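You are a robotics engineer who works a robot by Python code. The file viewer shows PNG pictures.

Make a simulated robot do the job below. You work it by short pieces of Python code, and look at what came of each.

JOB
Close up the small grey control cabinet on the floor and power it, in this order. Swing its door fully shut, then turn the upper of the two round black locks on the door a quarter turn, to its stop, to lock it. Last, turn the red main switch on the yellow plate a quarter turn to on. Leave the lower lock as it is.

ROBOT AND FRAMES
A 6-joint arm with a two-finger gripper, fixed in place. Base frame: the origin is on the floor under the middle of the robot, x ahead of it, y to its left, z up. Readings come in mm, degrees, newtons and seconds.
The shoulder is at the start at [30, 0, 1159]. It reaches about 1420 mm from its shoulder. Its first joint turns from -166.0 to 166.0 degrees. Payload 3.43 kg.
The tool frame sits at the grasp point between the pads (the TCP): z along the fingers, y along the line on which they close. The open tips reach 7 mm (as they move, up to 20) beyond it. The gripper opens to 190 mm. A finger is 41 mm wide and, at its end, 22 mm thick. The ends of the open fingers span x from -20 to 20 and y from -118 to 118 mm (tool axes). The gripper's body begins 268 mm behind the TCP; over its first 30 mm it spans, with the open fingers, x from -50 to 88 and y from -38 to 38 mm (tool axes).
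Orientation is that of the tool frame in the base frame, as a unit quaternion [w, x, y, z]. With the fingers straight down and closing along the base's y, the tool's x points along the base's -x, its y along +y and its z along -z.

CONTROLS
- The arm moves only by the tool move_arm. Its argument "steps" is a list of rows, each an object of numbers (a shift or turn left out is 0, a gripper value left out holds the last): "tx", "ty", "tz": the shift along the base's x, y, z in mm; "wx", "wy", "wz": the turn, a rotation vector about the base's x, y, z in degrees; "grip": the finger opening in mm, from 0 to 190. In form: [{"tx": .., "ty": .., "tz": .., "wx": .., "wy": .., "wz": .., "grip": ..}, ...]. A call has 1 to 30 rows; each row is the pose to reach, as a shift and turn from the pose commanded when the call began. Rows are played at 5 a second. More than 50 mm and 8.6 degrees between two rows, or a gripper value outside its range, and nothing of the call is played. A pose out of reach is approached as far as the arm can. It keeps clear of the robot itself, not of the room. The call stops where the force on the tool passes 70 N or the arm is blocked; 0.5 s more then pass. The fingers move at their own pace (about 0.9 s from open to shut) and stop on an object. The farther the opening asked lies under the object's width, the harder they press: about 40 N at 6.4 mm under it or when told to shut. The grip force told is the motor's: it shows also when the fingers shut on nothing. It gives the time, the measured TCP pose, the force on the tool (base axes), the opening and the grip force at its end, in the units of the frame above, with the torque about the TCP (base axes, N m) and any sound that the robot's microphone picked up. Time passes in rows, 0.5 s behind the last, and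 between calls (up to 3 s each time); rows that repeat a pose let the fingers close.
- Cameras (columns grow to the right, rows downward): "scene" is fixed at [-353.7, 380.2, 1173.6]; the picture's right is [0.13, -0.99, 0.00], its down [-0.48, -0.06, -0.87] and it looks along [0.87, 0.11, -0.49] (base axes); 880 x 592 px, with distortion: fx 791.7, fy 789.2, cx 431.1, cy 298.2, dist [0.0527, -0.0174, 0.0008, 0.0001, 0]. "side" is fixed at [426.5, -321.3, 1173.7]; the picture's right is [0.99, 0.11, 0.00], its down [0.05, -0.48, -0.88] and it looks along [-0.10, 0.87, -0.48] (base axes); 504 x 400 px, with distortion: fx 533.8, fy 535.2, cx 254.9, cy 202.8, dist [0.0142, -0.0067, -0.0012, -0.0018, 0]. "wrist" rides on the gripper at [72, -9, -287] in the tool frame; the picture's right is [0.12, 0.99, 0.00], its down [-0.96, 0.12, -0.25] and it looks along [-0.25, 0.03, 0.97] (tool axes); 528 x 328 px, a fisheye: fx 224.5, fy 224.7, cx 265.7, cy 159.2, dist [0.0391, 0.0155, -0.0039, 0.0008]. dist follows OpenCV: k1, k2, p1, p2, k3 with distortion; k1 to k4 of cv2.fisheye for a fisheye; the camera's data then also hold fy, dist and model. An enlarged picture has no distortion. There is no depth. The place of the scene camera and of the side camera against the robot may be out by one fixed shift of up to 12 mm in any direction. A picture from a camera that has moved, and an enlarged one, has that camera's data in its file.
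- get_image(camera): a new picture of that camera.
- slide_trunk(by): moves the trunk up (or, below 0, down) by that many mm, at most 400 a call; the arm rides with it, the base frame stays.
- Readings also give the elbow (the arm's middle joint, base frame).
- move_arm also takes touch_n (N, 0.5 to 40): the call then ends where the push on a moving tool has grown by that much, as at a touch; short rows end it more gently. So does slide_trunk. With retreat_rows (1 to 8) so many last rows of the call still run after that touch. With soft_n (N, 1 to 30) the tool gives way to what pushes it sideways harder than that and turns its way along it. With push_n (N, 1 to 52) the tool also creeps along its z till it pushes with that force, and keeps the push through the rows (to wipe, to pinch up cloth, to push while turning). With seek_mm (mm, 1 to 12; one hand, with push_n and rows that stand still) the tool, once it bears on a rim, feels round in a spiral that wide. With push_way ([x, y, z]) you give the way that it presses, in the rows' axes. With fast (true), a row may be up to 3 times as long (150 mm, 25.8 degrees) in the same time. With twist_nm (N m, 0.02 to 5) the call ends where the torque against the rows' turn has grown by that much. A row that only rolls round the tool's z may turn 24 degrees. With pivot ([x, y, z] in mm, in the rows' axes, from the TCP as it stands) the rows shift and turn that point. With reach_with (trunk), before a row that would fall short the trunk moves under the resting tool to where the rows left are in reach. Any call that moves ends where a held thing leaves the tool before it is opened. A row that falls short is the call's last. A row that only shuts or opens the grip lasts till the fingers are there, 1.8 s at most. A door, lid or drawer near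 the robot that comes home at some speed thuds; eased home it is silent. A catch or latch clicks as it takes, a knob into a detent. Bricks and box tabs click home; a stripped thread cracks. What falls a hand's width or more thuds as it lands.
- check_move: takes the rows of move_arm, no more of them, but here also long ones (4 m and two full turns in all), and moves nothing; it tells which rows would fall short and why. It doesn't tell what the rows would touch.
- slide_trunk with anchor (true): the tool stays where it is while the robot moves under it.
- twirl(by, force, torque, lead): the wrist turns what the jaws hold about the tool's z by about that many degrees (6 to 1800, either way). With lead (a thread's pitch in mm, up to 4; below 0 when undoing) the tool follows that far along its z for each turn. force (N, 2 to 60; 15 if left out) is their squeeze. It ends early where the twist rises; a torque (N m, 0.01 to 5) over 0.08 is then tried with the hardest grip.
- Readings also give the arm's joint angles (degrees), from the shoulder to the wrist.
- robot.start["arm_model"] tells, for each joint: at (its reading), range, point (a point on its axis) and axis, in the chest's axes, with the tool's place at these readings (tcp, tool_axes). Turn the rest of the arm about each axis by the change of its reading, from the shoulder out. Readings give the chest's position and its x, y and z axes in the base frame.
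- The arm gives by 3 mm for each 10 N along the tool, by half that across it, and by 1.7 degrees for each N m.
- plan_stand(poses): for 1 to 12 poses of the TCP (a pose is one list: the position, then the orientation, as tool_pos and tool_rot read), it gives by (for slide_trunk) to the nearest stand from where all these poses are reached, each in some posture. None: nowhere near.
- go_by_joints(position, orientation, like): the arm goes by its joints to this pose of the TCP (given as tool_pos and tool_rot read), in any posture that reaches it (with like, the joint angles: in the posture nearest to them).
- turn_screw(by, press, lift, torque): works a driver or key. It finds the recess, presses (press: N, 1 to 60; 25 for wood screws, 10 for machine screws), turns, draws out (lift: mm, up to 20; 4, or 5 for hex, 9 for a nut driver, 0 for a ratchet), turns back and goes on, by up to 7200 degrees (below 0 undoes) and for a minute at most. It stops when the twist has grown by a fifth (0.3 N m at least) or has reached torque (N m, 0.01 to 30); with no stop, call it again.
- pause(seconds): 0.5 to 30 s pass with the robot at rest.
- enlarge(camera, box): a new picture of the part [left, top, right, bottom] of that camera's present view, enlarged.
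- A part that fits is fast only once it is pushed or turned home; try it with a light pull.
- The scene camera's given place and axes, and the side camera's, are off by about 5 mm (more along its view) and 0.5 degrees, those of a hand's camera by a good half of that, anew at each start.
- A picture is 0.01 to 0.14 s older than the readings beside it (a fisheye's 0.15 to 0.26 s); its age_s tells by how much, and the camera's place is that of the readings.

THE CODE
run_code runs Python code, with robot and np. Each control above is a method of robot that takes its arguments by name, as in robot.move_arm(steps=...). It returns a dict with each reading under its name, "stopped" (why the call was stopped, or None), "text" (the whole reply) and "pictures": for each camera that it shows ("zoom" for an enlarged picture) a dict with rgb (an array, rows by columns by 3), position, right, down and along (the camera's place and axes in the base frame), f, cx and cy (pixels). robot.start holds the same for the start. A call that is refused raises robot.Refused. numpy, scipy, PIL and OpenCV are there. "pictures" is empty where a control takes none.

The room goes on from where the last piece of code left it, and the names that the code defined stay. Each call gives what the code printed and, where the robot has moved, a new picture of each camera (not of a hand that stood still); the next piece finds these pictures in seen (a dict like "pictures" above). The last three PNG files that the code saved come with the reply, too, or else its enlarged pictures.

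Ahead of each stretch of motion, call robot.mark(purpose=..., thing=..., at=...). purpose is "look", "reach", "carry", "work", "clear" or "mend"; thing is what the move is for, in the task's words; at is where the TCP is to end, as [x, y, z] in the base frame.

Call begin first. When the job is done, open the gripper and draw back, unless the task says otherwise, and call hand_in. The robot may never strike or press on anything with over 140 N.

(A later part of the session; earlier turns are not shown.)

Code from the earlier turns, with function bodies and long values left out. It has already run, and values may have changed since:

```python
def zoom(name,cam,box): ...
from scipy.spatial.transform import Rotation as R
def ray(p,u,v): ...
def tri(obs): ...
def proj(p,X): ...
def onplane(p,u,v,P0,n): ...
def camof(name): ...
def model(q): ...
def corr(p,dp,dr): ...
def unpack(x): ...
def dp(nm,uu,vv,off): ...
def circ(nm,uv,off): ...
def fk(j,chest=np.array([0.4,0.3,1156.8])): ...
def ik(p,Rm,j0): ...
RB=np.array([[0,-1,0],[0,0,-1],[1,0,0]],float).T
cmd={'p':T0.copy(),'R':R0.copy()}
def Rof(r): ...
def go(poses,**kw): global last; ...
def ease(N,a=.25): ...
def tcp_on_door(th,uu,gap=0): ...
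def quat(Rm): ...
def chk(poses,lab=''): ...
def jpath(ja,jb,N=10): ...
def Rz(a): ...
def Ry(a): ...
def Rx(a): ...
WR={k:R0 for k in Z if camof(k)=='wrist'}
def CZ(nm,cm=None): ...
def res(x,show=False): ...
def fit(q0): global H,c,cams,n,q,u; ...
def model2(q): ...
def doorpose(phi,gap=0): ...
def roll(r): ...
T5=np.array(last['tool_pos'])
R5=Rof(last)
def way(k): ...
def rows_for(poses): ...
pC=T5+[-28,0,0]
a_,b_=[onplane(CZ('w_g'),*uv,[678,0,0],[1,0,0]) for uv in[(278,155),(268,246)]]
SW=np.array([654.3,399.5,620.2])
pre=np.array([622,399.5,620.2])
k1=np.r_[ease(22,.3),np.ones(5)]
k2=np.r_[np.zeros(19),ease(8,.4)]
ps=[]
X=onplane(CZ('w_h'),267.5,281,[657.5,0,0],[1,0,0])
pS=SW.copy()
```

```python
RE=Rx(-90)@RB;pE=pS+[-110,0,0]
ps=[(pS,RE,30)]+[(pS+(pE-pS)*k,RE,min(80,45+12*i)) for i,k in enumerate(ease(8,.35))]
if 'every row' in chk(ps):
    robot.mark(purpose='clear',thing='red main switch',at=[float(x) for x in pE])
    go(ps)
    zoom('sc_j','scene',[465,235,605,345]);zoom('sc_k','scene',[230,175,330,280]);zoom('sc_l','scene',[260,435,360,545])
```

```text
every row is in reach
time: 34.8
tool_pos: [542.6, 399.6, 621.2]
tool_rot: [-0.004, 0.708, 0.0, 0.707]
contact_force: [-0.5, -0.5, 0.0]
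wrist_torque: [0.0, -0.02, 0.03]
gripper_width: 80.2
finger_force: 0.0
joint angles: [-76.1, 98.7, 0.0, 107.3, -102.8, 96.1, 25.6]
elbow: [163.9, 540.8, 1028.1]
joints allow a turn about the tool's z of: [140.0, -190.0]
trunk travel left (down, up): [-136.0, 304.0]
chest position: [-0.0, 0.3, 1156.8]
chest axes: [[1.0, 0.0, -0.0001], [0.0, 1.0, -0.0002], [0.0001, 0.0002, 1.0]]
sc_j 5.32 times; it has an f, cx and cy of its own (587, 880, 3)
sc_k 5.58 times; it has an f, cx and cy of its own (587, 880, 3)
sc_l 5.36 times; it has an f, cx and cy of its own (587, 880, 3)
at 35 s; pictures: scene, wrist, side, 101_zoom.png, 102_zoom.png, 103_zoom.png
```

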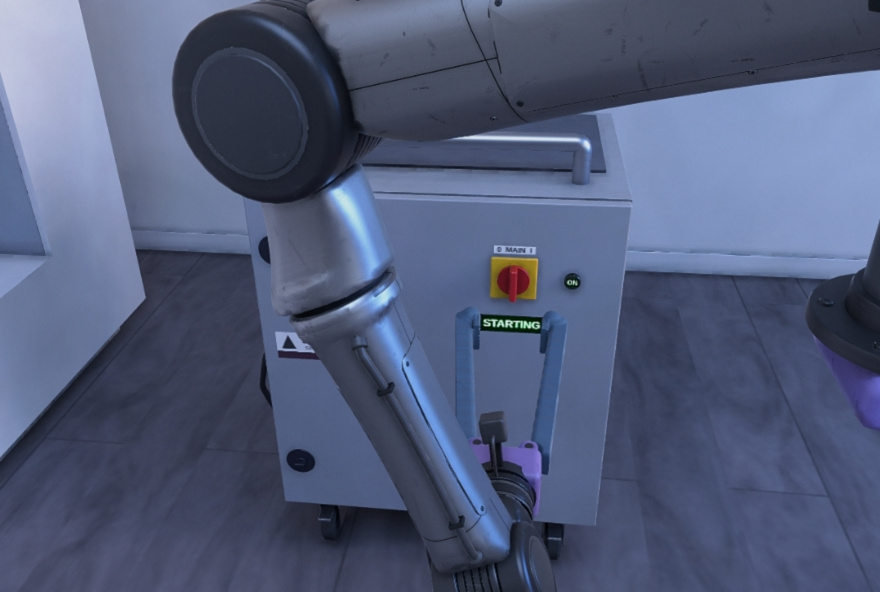

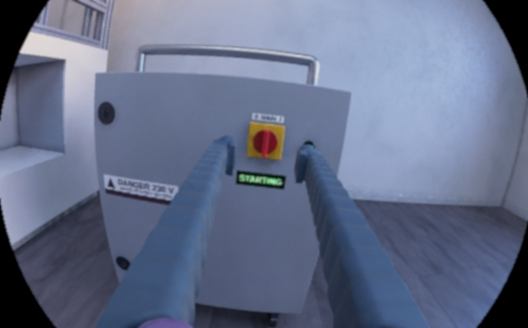

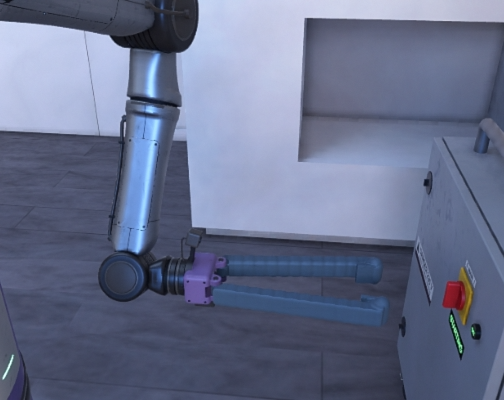

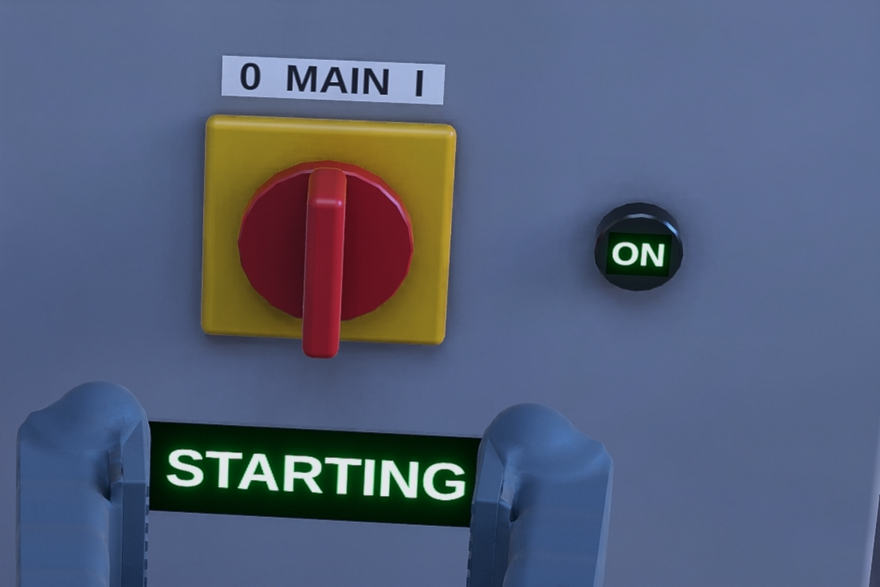

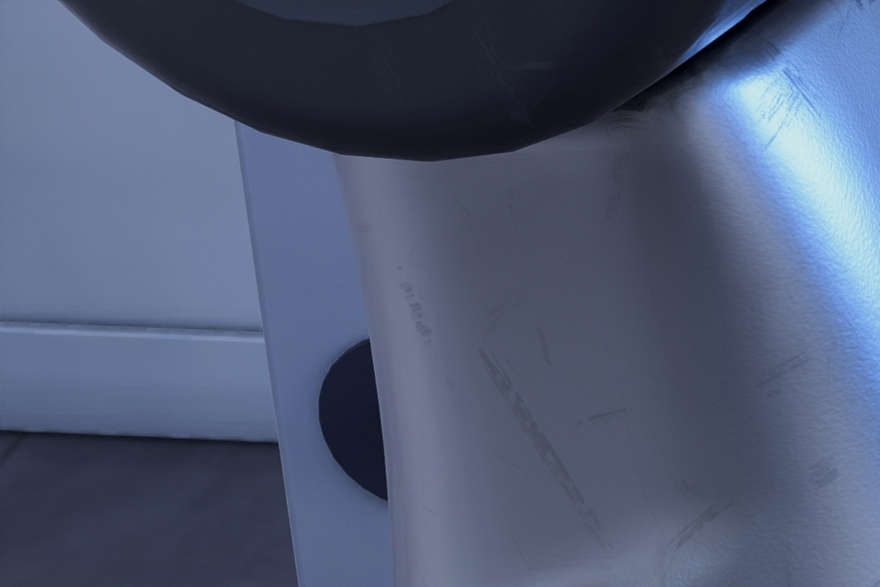

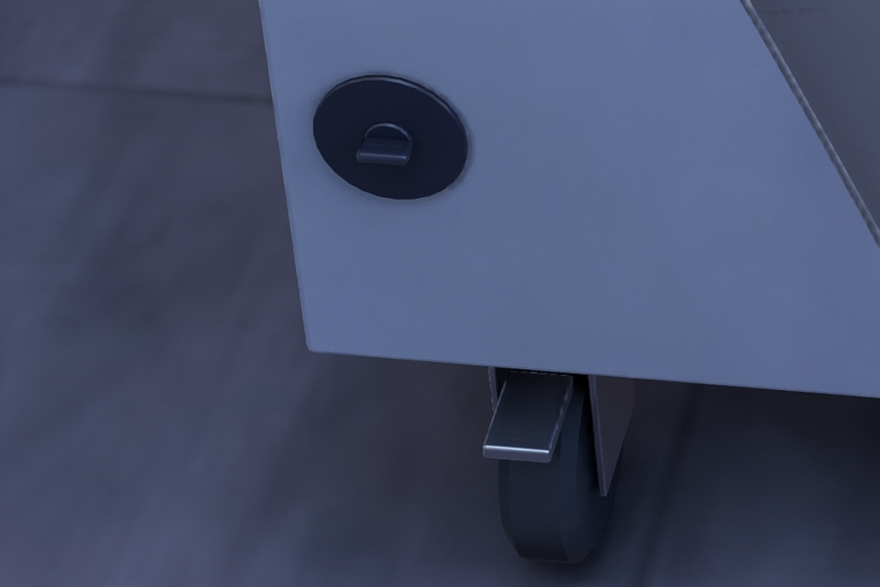

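```python
print(robot.pause(seconds=3)['text'])
zoom('sc_m','scene',[465,235,605,345]);zoom('sd_m','side',[400,130,465,210])
```

```text
time: 37.8
tool_pos: [543.1, 399.7, 620.8]
tool_rot: [-0.002, 0.708, 0.0, 0.707]
contact_force: [0.7, -0.3, 0.5]
mean force: [0.04, 0.04, 0.09]
wrist_torque: [0.03, 0.04, 0.04]
gripper_width: 80.2
finger_force: 0.1
joint angles: [-76.1, 98.6, 0.0, 107.2, -102.7, 96.0, 25.5]
elbow: [163.9, 540.8, 1028.1]
trunk travel left (down, up): [-136.0, 304.0]
chest position: [0.3, 0.3, 1156.8]
chest axes: [[1.0, 0.0, -0.0003], [0.0, 1.0, -0.0002], [0.0003, 0.0002, 1.0]]
sc_m 5.32 times; it has an f, cx and cy of its own (587, 880, 3)
sd_m 4.96 times; it has an f, cx and cy of its own (396, 504, 3)
at 38 s; pictures: scene, wrist, side, 106_zoom.png, 107_zoom.png
```

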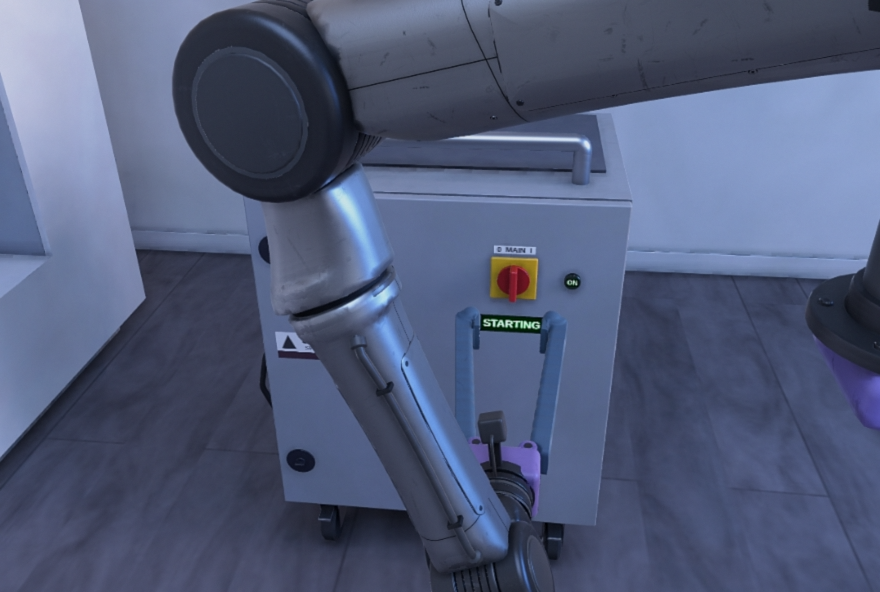

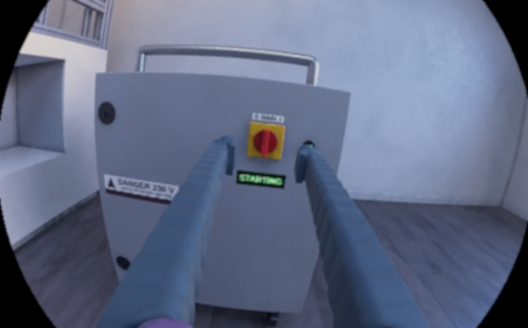

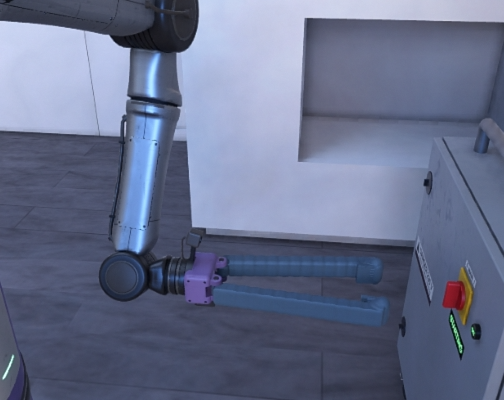

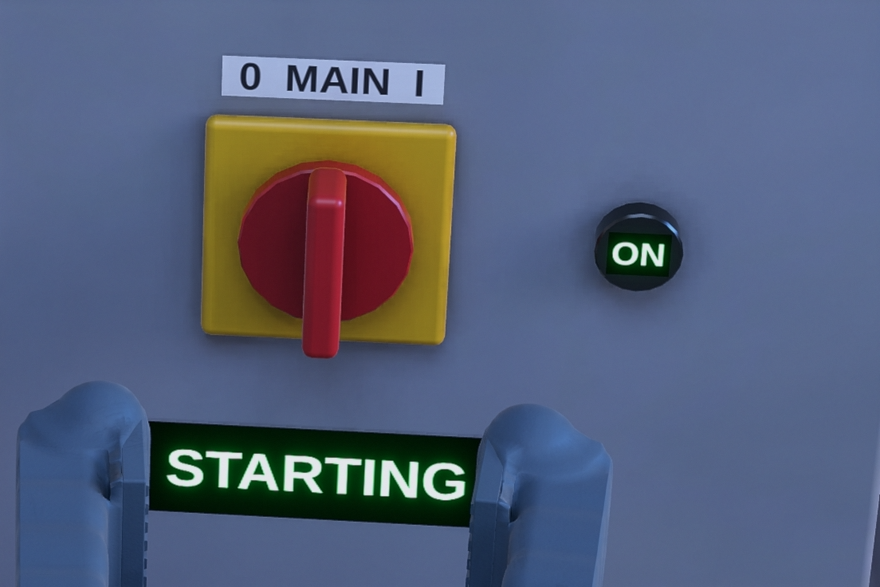

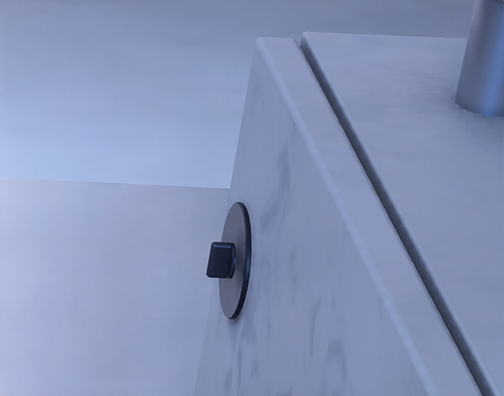

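Request:
hand_in()

```text
Handed in.
```

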